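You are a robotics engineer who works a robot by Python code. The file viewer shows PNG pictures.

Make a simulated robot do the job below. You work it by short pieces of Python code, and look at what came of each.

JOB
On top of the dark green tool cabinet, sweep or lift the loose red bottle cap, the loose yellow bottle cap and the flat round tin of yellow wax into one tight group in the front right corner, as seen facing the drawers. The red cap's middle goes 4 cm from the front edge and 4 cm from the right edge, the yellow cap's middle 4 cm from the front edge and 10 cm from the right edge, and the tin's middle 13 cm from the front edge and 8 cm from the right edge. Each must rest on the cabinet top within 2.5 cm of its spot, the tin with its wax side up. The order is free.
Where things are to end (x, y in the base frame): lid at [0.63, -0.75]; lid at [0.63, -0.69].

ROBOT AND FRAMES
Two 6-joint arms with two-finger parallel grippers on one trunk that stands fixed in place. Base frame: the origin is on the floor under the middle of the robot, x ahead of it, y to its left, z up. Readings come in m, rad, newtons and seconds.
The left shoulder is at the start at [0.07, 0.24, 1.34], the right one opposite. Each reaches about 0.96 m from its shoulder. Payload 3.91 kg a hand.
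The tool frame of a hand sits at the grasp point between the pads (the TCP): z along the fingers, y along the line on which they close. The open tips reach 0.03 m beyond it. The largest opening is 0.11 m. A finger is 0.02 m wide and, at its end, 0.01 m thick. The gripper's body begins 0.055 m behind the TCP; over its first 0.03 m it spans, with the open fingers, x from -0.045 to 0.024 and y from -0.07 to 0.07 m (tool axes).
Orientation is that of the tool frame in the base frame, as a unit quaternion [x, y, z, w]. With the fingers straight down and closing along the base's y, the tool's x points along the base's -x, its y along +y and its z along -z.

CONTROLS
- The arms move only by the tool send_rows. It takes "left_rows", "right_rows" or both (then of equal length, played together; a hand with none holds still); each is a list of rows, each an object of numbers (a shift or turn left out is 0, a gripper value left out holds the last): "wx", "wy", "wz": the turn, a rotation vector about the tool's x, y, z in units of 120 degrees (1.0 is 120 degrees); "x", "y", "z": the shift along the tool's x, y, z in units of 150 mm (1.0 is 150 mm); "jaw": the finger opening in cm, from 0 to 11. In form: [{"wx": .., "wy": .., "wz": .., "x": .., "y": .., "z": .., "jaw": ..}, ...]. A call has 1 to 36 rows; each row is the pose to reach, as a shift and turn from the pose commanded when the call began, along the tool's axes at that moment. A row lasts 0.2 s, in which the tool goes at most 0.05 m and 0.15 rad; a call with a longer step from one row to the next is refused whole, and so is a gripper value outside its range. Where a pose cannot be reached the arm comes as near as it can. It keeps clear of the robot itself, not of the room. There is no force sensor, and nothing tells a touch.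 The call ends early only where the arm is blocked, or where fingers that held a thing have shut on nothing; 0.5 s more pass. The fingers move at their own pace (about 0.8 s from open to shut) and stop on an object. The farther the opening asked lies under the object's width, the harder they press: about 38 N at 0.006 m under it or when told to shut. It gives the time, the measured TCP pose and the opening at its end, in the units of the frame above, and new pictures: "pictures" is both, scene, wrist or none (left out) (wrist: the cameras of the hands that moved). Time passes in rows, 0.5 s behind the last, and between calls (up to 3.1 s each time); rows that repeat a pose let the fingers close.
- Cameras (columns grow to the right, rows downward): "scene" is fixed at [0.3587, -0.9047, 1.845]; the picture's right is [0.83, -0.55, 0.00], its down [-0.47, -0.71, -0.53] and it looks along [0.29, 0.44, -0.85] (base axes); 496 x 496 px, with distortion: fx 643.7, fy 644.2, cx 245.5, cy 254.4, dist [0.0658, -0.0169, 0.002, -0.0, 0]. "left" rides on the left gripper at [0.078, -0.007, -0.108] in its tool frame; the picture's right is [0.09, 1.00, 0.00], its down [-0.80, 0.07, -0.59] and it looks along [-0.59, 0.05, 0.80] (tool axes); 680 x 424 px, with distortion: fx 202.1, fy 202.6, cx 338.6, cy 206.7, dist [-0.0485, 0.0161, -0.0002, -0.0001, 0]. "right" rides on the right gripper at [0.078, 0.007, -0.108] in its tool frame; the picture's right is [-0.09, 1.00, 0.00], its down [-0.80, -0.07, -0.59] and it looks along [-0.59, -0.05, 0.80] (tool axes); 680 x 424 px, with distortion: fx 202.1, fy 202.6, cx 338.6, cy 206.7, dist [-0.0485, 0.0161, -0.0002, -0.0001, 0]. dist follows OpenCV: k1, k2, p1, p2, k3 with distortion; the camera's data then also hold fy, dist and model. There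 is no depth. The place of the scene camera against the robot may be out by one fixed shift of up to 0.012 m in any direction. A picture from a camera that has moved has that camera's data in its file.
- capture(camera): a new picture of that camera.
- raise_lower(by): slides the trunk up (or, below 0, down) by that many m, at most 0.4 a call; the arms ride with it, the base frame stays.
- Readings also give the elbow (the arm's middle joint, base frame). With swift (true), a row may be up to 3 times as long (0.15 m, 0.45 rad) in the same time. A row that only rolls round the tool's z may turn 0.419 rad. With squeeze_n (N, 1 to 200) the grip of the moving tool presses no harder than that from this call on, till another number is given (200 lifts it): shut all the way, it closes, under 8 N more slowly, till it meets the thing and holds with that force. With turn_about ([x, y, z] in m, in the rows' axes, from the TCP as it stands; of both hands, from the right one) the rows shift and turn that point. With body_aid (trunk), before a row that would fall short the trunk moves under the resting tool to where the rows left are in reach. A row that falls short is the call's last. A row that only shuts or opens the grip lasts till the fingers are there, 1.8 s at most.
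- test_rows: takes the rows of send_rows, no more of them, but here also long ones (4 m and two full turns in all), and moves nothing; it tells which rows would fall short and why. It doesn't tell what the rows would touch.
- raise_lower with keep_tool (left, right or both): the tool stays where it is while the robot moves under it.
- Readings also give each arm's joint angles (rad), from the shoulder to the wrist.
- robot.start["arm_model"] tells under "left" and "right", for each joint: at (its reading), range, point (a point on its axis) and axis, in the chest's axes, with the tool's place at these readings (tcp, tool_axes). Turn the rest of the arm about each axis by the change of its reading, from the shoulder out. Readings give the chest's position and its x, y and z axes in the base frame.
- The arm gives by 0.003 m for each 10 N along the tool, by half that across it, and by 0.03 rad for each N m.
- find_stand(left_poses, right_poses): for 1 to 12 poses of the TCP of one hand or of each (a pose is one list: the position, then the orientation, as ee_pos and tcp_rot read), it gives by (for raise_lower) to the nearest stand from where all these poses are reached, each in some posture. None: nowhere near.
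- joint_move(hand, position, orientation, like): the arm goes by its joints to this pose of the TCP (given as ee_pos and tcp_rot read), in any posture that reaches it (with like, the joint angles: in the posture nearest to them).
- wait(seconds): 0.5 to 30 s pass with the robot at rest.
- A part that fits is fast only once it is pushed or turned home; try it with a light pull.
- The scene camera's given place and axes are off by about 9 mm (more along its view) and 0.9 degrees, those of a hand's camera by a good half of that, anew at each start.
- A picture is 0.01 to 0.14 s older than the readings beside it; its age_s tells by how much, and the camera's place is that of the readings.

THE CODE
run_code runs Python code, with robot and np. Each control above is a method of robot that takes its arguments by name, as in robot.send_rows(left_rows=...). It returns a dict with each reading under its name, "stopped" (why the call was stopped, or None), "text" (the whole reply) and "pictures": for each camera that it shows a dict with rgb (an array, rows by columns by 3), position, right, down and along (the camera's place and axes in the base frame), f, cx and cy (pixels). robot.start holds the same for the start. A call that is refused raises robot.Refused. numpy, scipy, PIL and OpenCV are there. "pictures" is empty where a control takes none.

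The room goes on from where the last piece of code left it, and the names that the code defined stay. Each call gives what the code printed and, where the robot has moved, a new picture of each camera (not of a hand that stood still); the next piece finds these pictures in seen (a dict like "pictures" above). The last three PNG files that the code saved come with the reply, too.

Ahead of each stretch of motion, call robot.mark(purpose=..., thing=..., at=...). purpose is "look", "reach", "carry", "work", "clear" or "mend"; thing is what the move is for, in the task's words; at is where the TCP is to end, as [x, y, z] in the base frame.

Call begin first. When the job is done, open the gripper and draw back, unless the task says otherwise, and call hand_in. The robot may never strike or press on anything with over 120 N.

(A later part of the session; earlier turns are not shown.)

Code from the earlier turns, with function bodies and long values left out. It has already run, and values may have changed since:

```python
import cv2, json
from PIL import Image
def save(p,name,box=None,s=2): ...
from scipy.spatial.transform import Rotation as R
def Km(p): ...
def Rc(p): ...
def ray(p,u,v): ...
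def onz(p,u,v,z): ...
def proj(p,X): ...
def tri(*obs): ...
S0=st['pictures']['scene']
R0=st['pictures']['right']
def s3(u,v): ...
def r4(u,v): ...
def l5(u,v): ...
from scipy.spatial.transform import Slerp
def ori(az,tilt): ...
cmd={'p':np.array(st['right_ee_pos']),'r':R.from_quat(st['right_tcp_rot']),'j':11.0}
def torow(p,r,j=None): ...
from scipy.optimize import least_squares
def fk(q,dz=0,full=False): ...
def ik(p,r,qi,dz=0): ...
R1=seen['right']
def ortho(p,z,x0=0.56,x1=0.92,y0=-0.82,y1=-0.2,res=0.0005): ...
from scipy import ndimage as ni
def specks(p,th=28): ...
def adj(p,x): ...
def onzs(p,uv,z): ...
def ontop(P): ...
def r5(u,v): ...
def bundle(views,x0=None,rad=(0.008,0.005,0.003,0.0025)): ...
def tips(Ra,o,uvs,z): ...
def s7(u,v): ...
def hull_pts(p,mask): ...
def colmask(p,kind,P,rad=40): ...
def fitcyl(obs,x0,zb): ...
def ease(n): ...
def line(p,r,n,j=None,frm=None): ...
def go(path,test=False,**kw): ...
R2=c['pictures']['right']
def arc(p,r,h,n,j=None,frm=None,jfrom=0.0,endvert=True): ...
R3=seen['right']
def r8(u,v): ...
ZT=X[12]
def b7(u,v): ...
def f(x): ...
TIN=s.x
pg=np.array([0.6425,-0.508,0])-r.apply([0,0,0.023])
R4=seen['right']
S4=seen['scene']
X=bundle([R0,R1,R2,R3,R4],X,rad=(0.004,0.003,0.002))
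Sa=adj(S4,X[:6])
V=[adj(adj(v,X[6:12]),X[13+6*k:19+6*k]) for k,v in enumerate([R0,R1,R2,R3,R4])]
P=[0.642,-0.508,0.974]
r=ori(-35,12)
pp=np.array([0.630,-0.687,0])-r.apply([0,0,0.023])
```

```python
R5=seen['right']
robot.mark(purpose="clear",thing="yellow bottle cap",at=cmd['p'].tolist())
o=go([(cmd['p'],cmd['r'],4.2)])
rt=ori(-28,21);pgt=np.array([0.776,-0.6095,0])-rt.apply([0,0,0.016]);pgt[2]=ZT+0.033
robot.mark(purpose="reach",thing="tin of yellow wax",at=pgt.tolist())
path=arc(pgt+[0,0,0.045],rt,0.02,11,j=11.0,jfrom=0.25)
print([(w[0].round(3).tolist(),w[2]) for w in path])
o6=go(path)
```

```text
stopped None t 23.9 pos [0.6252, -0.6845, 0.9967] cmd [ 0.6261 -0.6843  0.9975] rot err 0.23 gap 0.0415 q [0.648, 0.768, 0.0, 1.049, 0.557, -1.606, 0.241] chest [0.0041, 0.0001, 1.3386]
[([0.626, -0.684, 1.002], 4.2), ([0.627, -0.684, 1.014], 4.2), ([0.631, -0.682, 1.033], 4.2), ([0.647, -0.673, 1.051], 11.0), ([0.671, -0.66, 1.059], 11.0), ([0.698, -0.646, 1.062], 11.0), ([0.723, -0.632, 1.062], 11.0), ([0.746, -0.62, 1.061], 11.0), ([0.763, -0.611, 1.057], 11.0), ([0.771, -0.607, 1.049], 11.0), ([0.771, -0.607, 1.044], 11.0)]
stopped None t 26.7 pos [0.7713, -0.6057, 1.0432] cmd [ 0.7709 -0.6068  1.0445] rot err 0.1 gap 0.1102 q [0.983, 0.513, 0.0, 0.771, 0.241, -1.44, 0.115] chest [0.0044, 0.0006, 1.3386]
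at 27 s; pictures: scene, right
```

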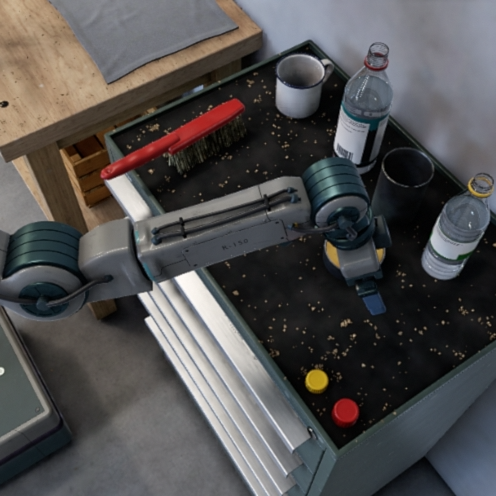

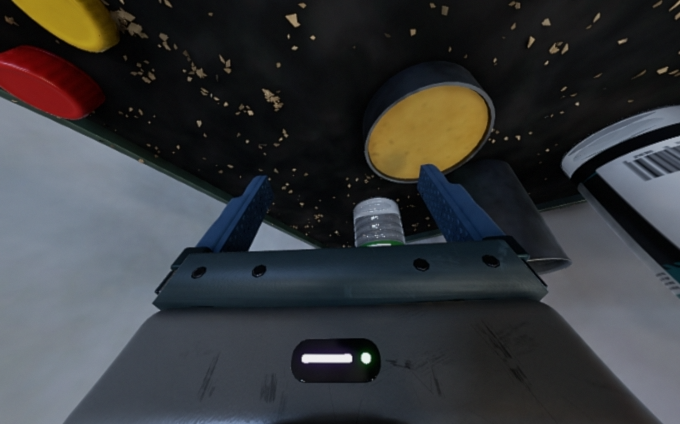

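```python
R6=seen['right'];S6=seen['scene']
c=robot.capture(camera='right');R6b=c['pictures']['right'];S6b=robot.capture(camera='scene')['pictures']['scene']
print(R6['position'],R6b['position'],R6['age_s'])
Image.fromarray(np.hstack([cv2.resize(p['rgb'][130:440,270:496],None,fx=3,fy=3,interpolation=cv2.INTER_CUBIC) for p in (S4,S6b)])).save('s6.png')
save(R6b,'r6.png',s=2)
a=ortho(adj(S0,X[:6]),ZT,x0=0.58,x1=0.98,y0=-0.8,y1=-0.42);b=ortho(adj(R6b,X[6:12]),ZT,x0=0.58,x1=0.98,y0=-0.8,y1=-0.42)
Image.fromarray(np.hstack([a,b])).save('o6.png')
```

```text
[ 0.6758 -0.5473  1.1157] [ 0.6758 -0.5473  1.1157] 0.045
at 27 s; pictures: s6.png, r6.png, o6.png
```

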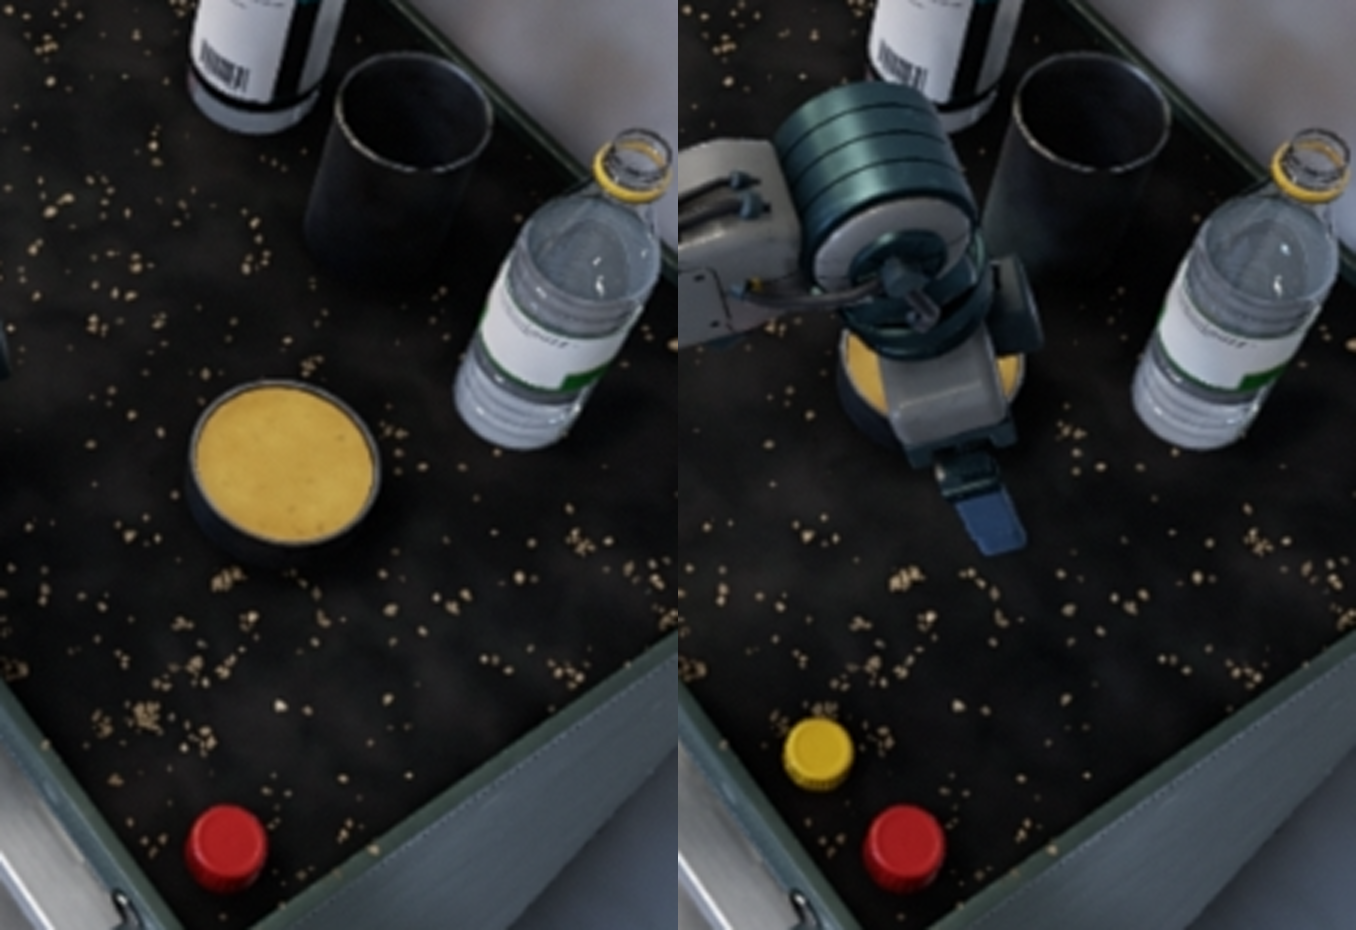

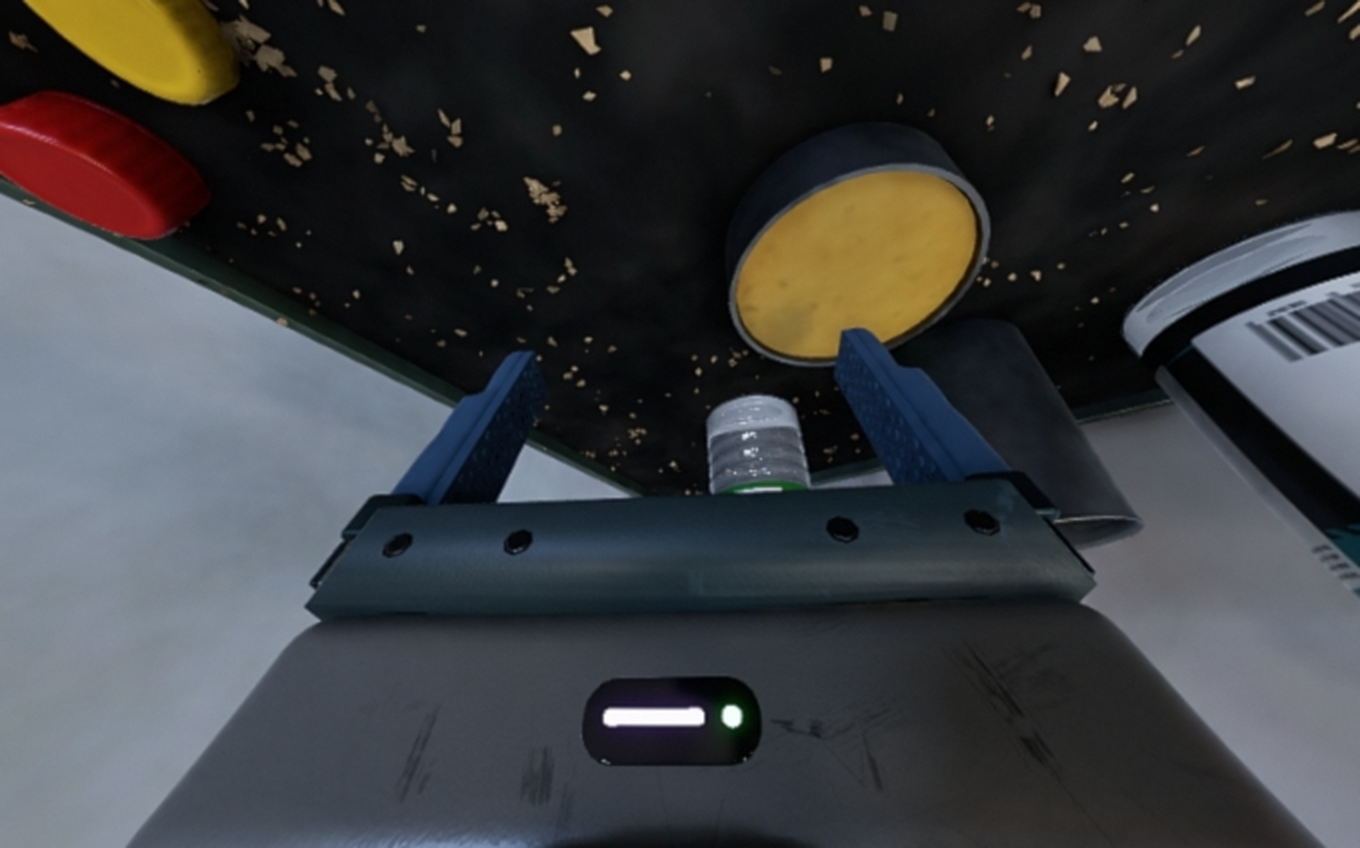

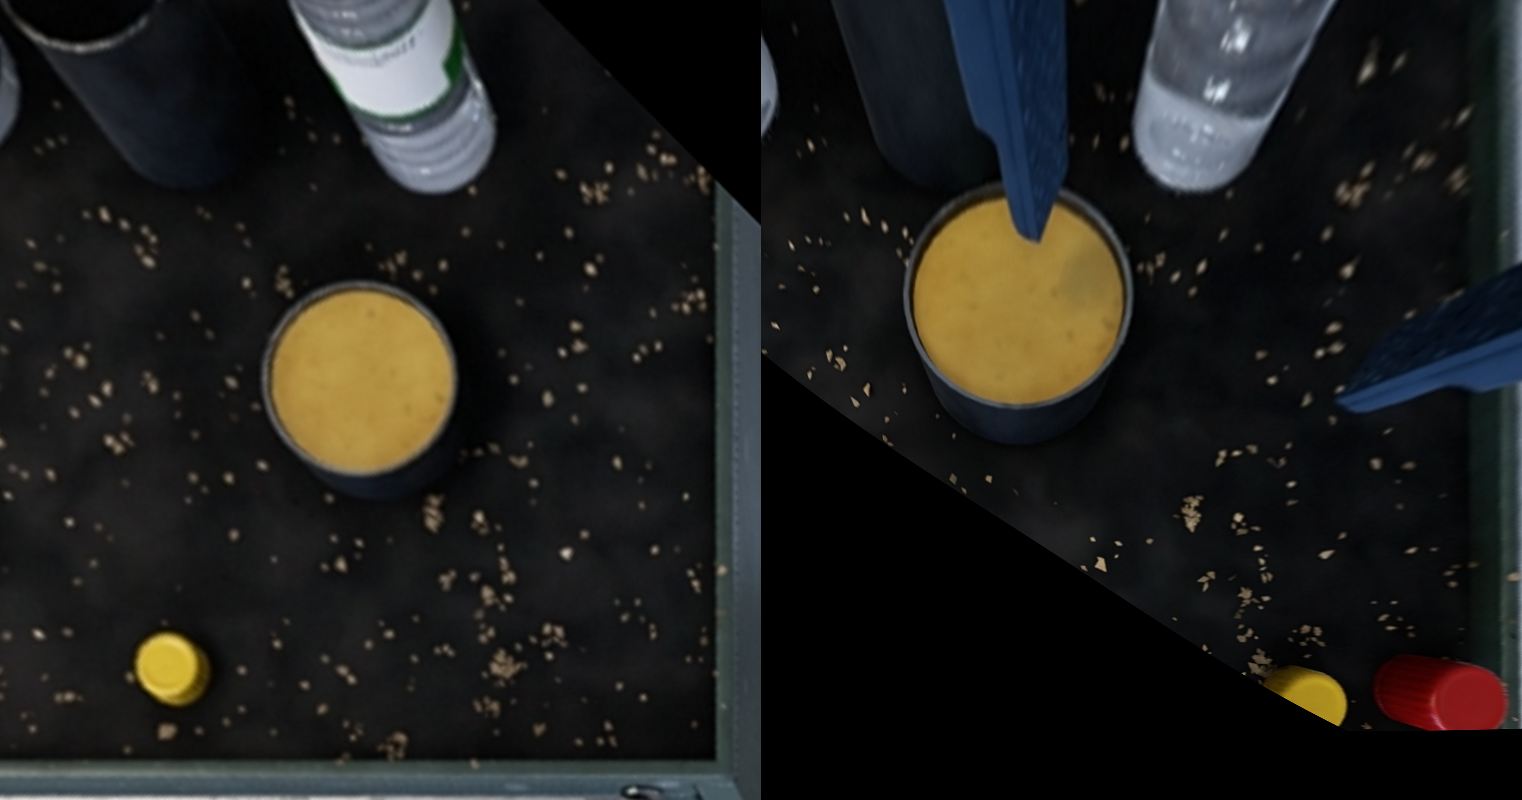

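```python
X=bundle([R0,R1,R2,R3,R4,R6b],X,rad=(0.004,0.003,0.002));ZT=X[12]
V6=adj(adj(R6b,X[6:12]),X[43:49]);Sa=adj(S6b,X[:6])
def d2(u,v): return ((u+.5)/2-.5,(v+.5)/2-.5)
rim=[d2(*a) for a in [(729,298),(745,340),(815,366),(915,335),(960,292),(990,230),(965,181),(900,164),(830,181),(765,228)]]
Pp=onzs(V6,rim,ZT+TIN[3])[:,:2]
s=least_squares(lambda x:np.linalg.norm(Pp-x[:2],axis=1)-x[2],[0.8,-0.55,0.047]);T2=s.x;print('tin',T2.round(4),s.fun.round(4))
print('bottom',np.linalg.norm(onzs(V6,[d2(870,122),d2(800,143),d2(920,131)],ZT)[:,:2]-T2[:2],axis=1))
for p in (R6,R6b): print(ni.center_of_mass(colmask(adj(p,X[6:12]),'yellow',[T2[0]-0.01,T2[1],0.99])))
th=np.linspace(0,2*np.pi,40);ring=np.c_[T2[0]+T2[2]*np.cos(th),T2[1]+T2[2]*np.sin(th),np.full(40,ZT+TIN[3])]
im=cv2.resize(S6b['rgb'],None,fx=6,fy=6,interpolation=cv2.INTER_CUBIC)
for u,v in proj(Sa,ring): cv2.circle(im,(int((u+.5)*6),int((v+.5)*6)),2,(0,255,0),-1)
Image.fromarray(im[1100:2000,1750:2650]).save('chk.png')
for kind,P in (('red',[0.635,-0.745,0.98]),('yellow',[0.63,-0.687,0.974])):
    print(kind,fitcyl([(Sa,hull_pts(Sa,colmask(Sa,kind,P)))],[P[0],P[1],0.016,0.016],ZT))
```

```text
0.004 [49, 179, 135, 63, 116, 99] z 0.9666 rms 0.71
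0.003 [49, 172, 128, 62, 115, 97] z 0.9663 rms 0.65
0.002 [46, 159, 121, 59, 107, 93] z 0.9659 rms 0.56
scene [ 0.0056 -0.0026  0.0065 -0.0075  0.0018 -0.001 ] hand [ 0.0004  0.0033  0.0038 -0.0033 -0.0115 -0.0129]
sd [0.0017 0.0026 0.002  0.0014 0.0017 0.002  0.0018 0.0019 0.0022 0.0011
 0.0019 0.0017 0.0027]
tin [ 0.8055 -0.5495  0.0464] [ 0.0003  0.      0.0004  0.0001 -0.0013  0.0008  0.0005  0.0002 -0.0001
 -0.0008]
bottom [0.04655141 0.04662214 0.04678053]
(np.float64(130.8307532197216), np.float64(428.97723429166126))
(np.float64(130.79578563995838), np.float64(429.0183402705515))
red (array([ 0.6366, -0.7441,  0.0177,  0.0173]), np.float64(0.46))
yellow (array([ 0.6319, -0.6861,  0.0158,  0.0112]), np.float64(0.33))
at 27 s; pictures: chk.png
```

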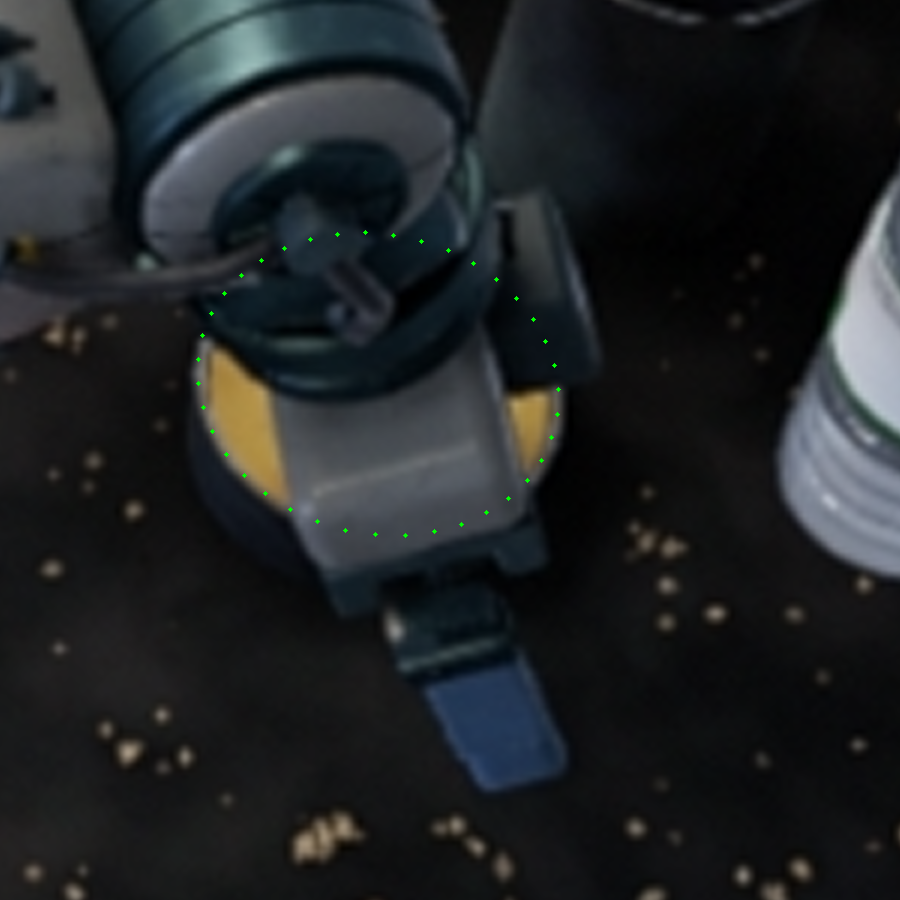

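```python
rt=ori(-24,21);pgt=np.array([0.8045,-0.5497,0])-rt.apply([0,0,0.016]);pgt[2]=ZT+0.034
robot.mark(purpose="reach",thing="tin of yellow wax",at=pgt.tolist())
o7=go(line(pgt+[0,0,0.044],rt,5))
R7=robot.capture(camera='right')['pictures']['right'];V7=adj(R7,X[6:12])
im=cv2.resize(R7['rgb'],None,fx=3,fy=3,interpolation=cv2.INTER_CUBIC)
for u,v in proj(V7,ring): cv2.circle(im,(int((u+.5)*3),int((v+.5)*3)),2,(0,255,0),-1)
Image.fromarray(im[150:800,550:1500]).save('chk.png')
```

```text
stopped None t 28.4 pos [0.7989, -0.5485, 1.0451] cmd [ 0.7993 -0.5474  1.0439] rot err 0.4 gap 0.1102 q [1.011, 0.422, 0.0, 0.766, 0.183, -1.45, 0.11] chest [0.0048, 0.0002, 1.3391]
at 28 s; pictures: scene, right, chk.png
```

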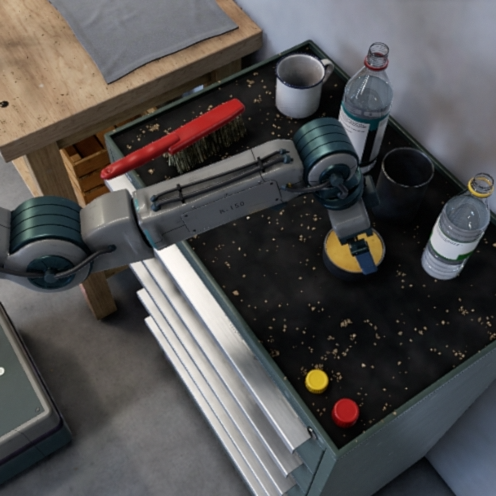

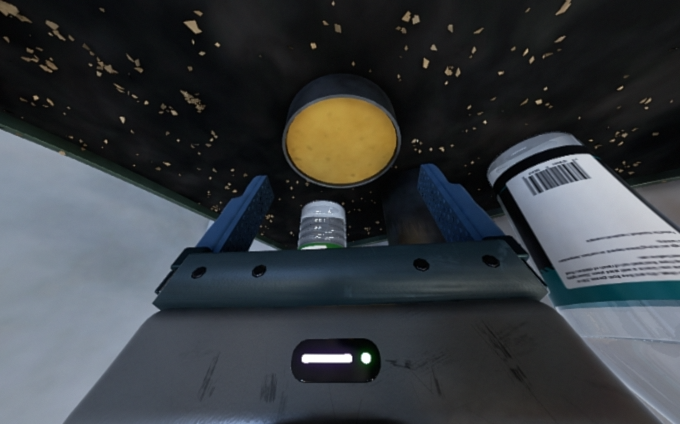

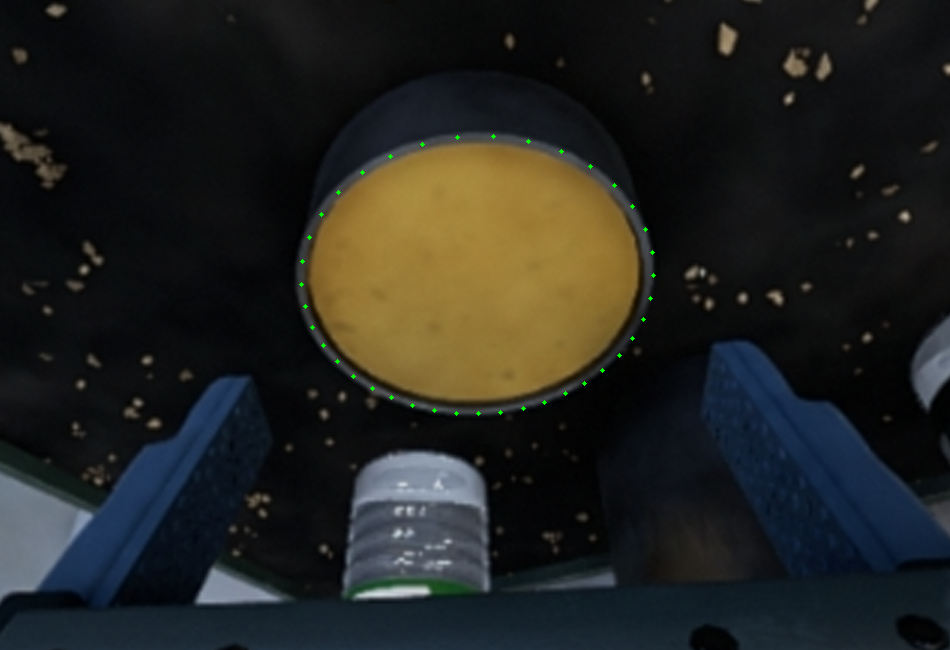

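```python
robot.mark(purpose="reach",thing="tin of yellow wax",at=pgt.tolist())
o8=go(line(pgt,rt,5)+[(pgt,rt,0.0)],squeeze_n=20)
```

```text
stopped None t 32.0 pos [0.8, -0.5473, 1.0003] cmd [ 0.7993 -0.5474  0.9999] rot err 0.23 gap 0.0882 q [0.981, 0.412, 0.0, 0.702, 0.187, -1.351, 0.108] chest [0.0051, -0.0, 1.3391]
at 32 s; pictures: scene, right
```

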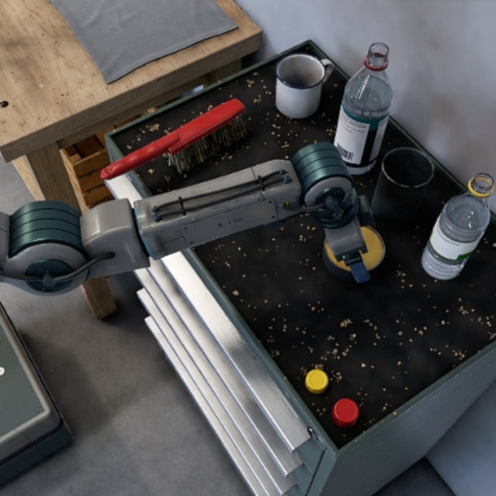

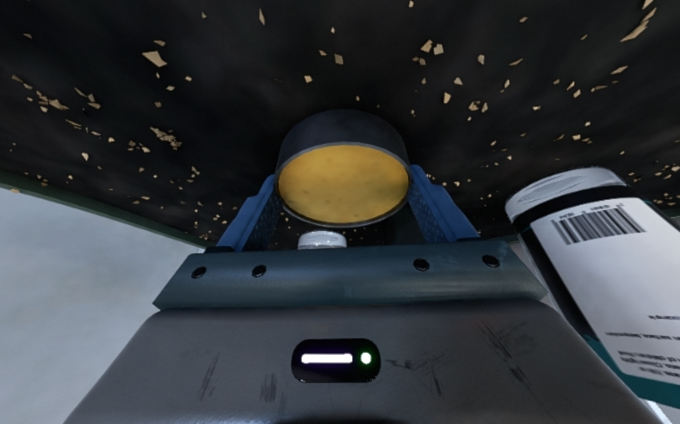

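```python
R8=seen['right'];V8=adj(R8,X[6:12])
im=cv2.resize(R8['rgb'],None,fx=4,fy=4,interpolation=cv2.INTER_CUBIC)
for u,v in proj(V8,ring): cv2.circle(im,(int((u+.5)*4),int((v+.5)*4)),2,(0,255,0),-1)
for u,v in proj(V8,ring-[0,0,TIN[3]]): cv2.circle(im,(int((u+.5)*4),int((v+.5)*4)),2,(255,0,0),-1)
Image.fromarray(im[350:1050,900:1900]).save('chk.png')
```

```text
at 32 s; pictures: chk.png
```

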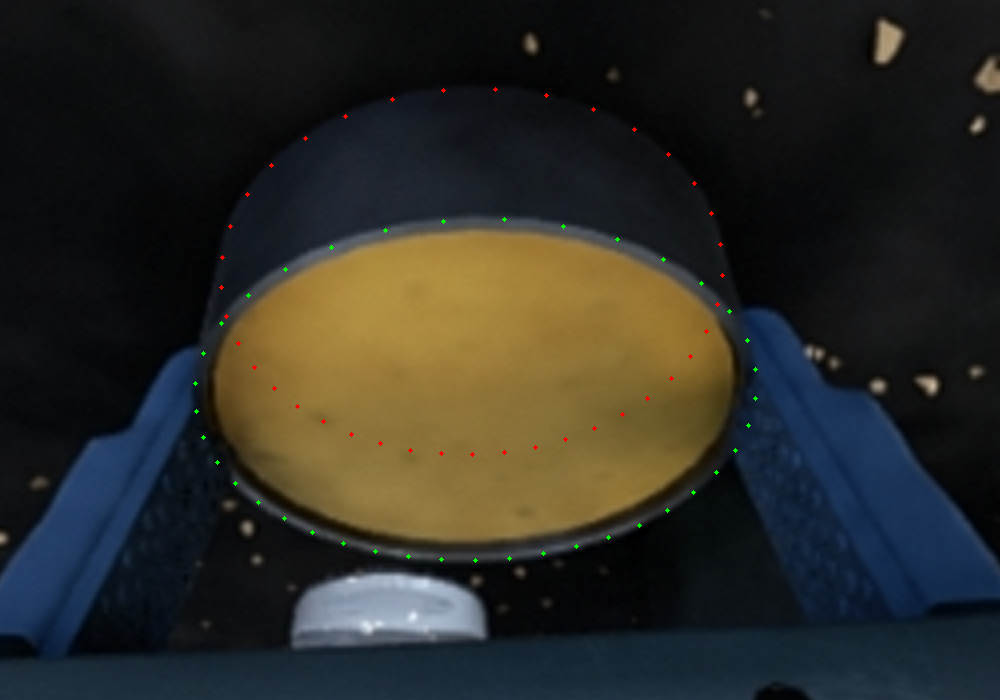

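```python
rp=ori(-38,21);pp=np.array([0.719,-0.707,0])-rp.apply([0,0,0.016]);pp[2]=pgt[2]+0.0003
robot.mark(purpose="carry",thing="tin of yellow wax",at=pp.tolist())
o9=go(arc(pp,rp,0.035,13))
```

```text
stopped None t 35.4 pos [0.7139, -0.7042, 1.0003] cmd [ 0.7145 -0.7035  1.0002] rot err 0.42 gap 0.0882 q [0.92, 0.644, 0.0, 0.674, 0.314, -1.326, 0.171] chest [0.0051, -0.0013, 1.3405]
at 35 s; pictures: scene, right
```

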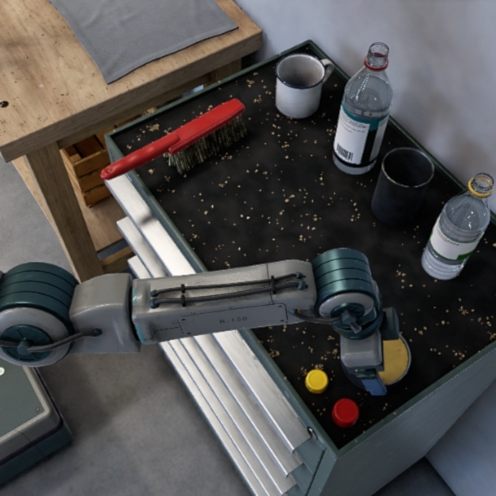

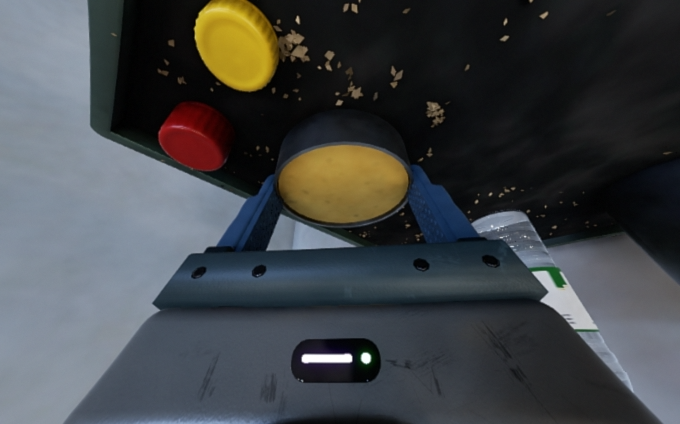

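```python
p0=cmd['p'].copy();pe=np.array([0.59,-0.57,1.14]);re=ori(-32,21)
robot.mark(purpose="clear",thing="tin of yellow wax",at=pe.tolist())
C=np.array([p0,p0+[0,0,0.09],p0+[-0.01,0.008,0.13],pe]);sl=Slerp([0,1],R.concatenate([rp,re]))
path=[(p0,rp,11.0)]
for t in ease(10):
    b=(1-t)**3*C[0]+3*t*(1-t)**2*C[1]+3*t*t*(1-t)*C[2]+t**3*C[3];path.append((b,sl(min(1,t**3)),11.0))
o10=go(path)
SF=robot.capture(camera='scene')['pictures']['scene'];RF=robot.capture(camera='right')['pictures']['right']
Sa=adj(SF,X[:6]);VF=adj(RF,X[6:12])
for kind,P in (('red',[0.635,-0.745,0.98]),('yellow',[0.63,-0.687,0.974])):
    x,e=fitcyl([(p,hull_pts(p,colmask(p,kind,P))) for p in (Sa,)],[P[0],P[1],0.016,0.016],ZT);print(kind,x,e,'from front',round(x[0]-0.590,3),'from right',round(x[1]+0.786,3))
w=onzs(Sa,hull_pts(Sa,colmask(Sa,'yellow',[0.72,-0.707,0.99])),ZT+0.025)[:,:2]
x=least_squares(lambda x:np.linalg.norm(w-x[:2],axis=1)-x[2],[0.72,-0.7,0.045]).x;print('tin',x.round(4),'from front',round(x[0]-0.590,3),'from right',round(x[1]+0.786,3))
Image.fromarray(cv2.resize(np.hstack([S0['rgb'],SF['rgb']]),None,fx=1.6,fy=1.6,interpolation=cv2.INTER_CUBIC)).save('fin.png')
```

```text
stopped None t 39.6 pos [0.5896, -0.5715, 1.1395] cmd [ 0.59 -0.57  1.14] rot err 0.28 gap 0.1098 q [0.553, 0.85, 0.0, 1.677, 0.67, -1.888, 0.553] chest [0.0039, -0.0008, 1.3391]
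red [ 0.6368 -0.7442  0.0176  0.0174] 0.44 from front 0.047 from right 0.042
yellow [ 0.6318 -0.686   0.0159  0.0121] 0.35 from front 0.042 from right 0.1
tin [ 0.7203 -0.7057  0.0416] from front 0.13 from right 0.08
at 40 s; pictures: scene, right, fin.png
```

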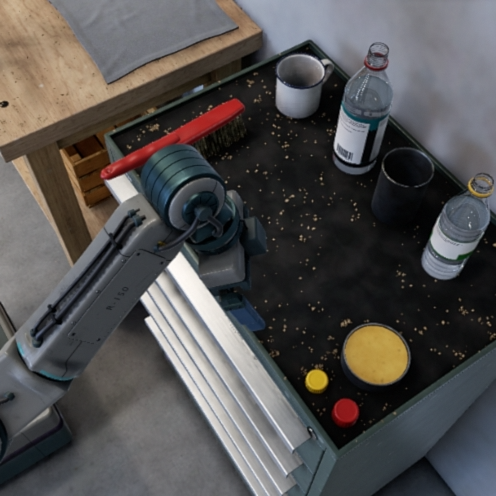

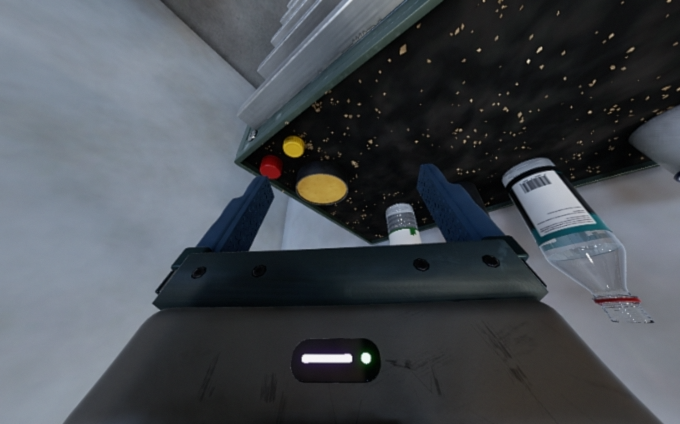

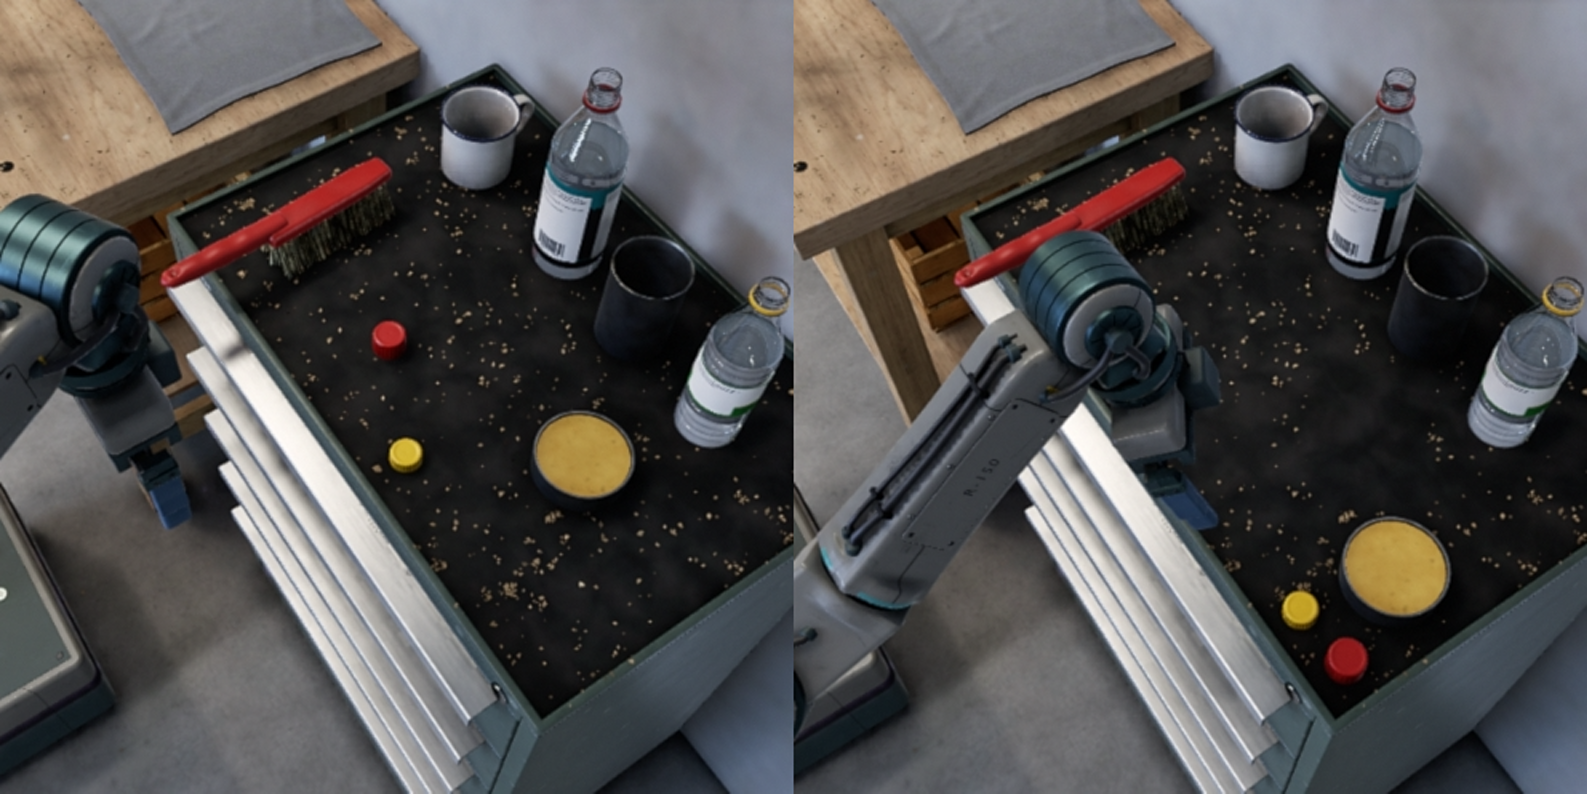

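Request:
hand_in()

```text
Handed in.
```

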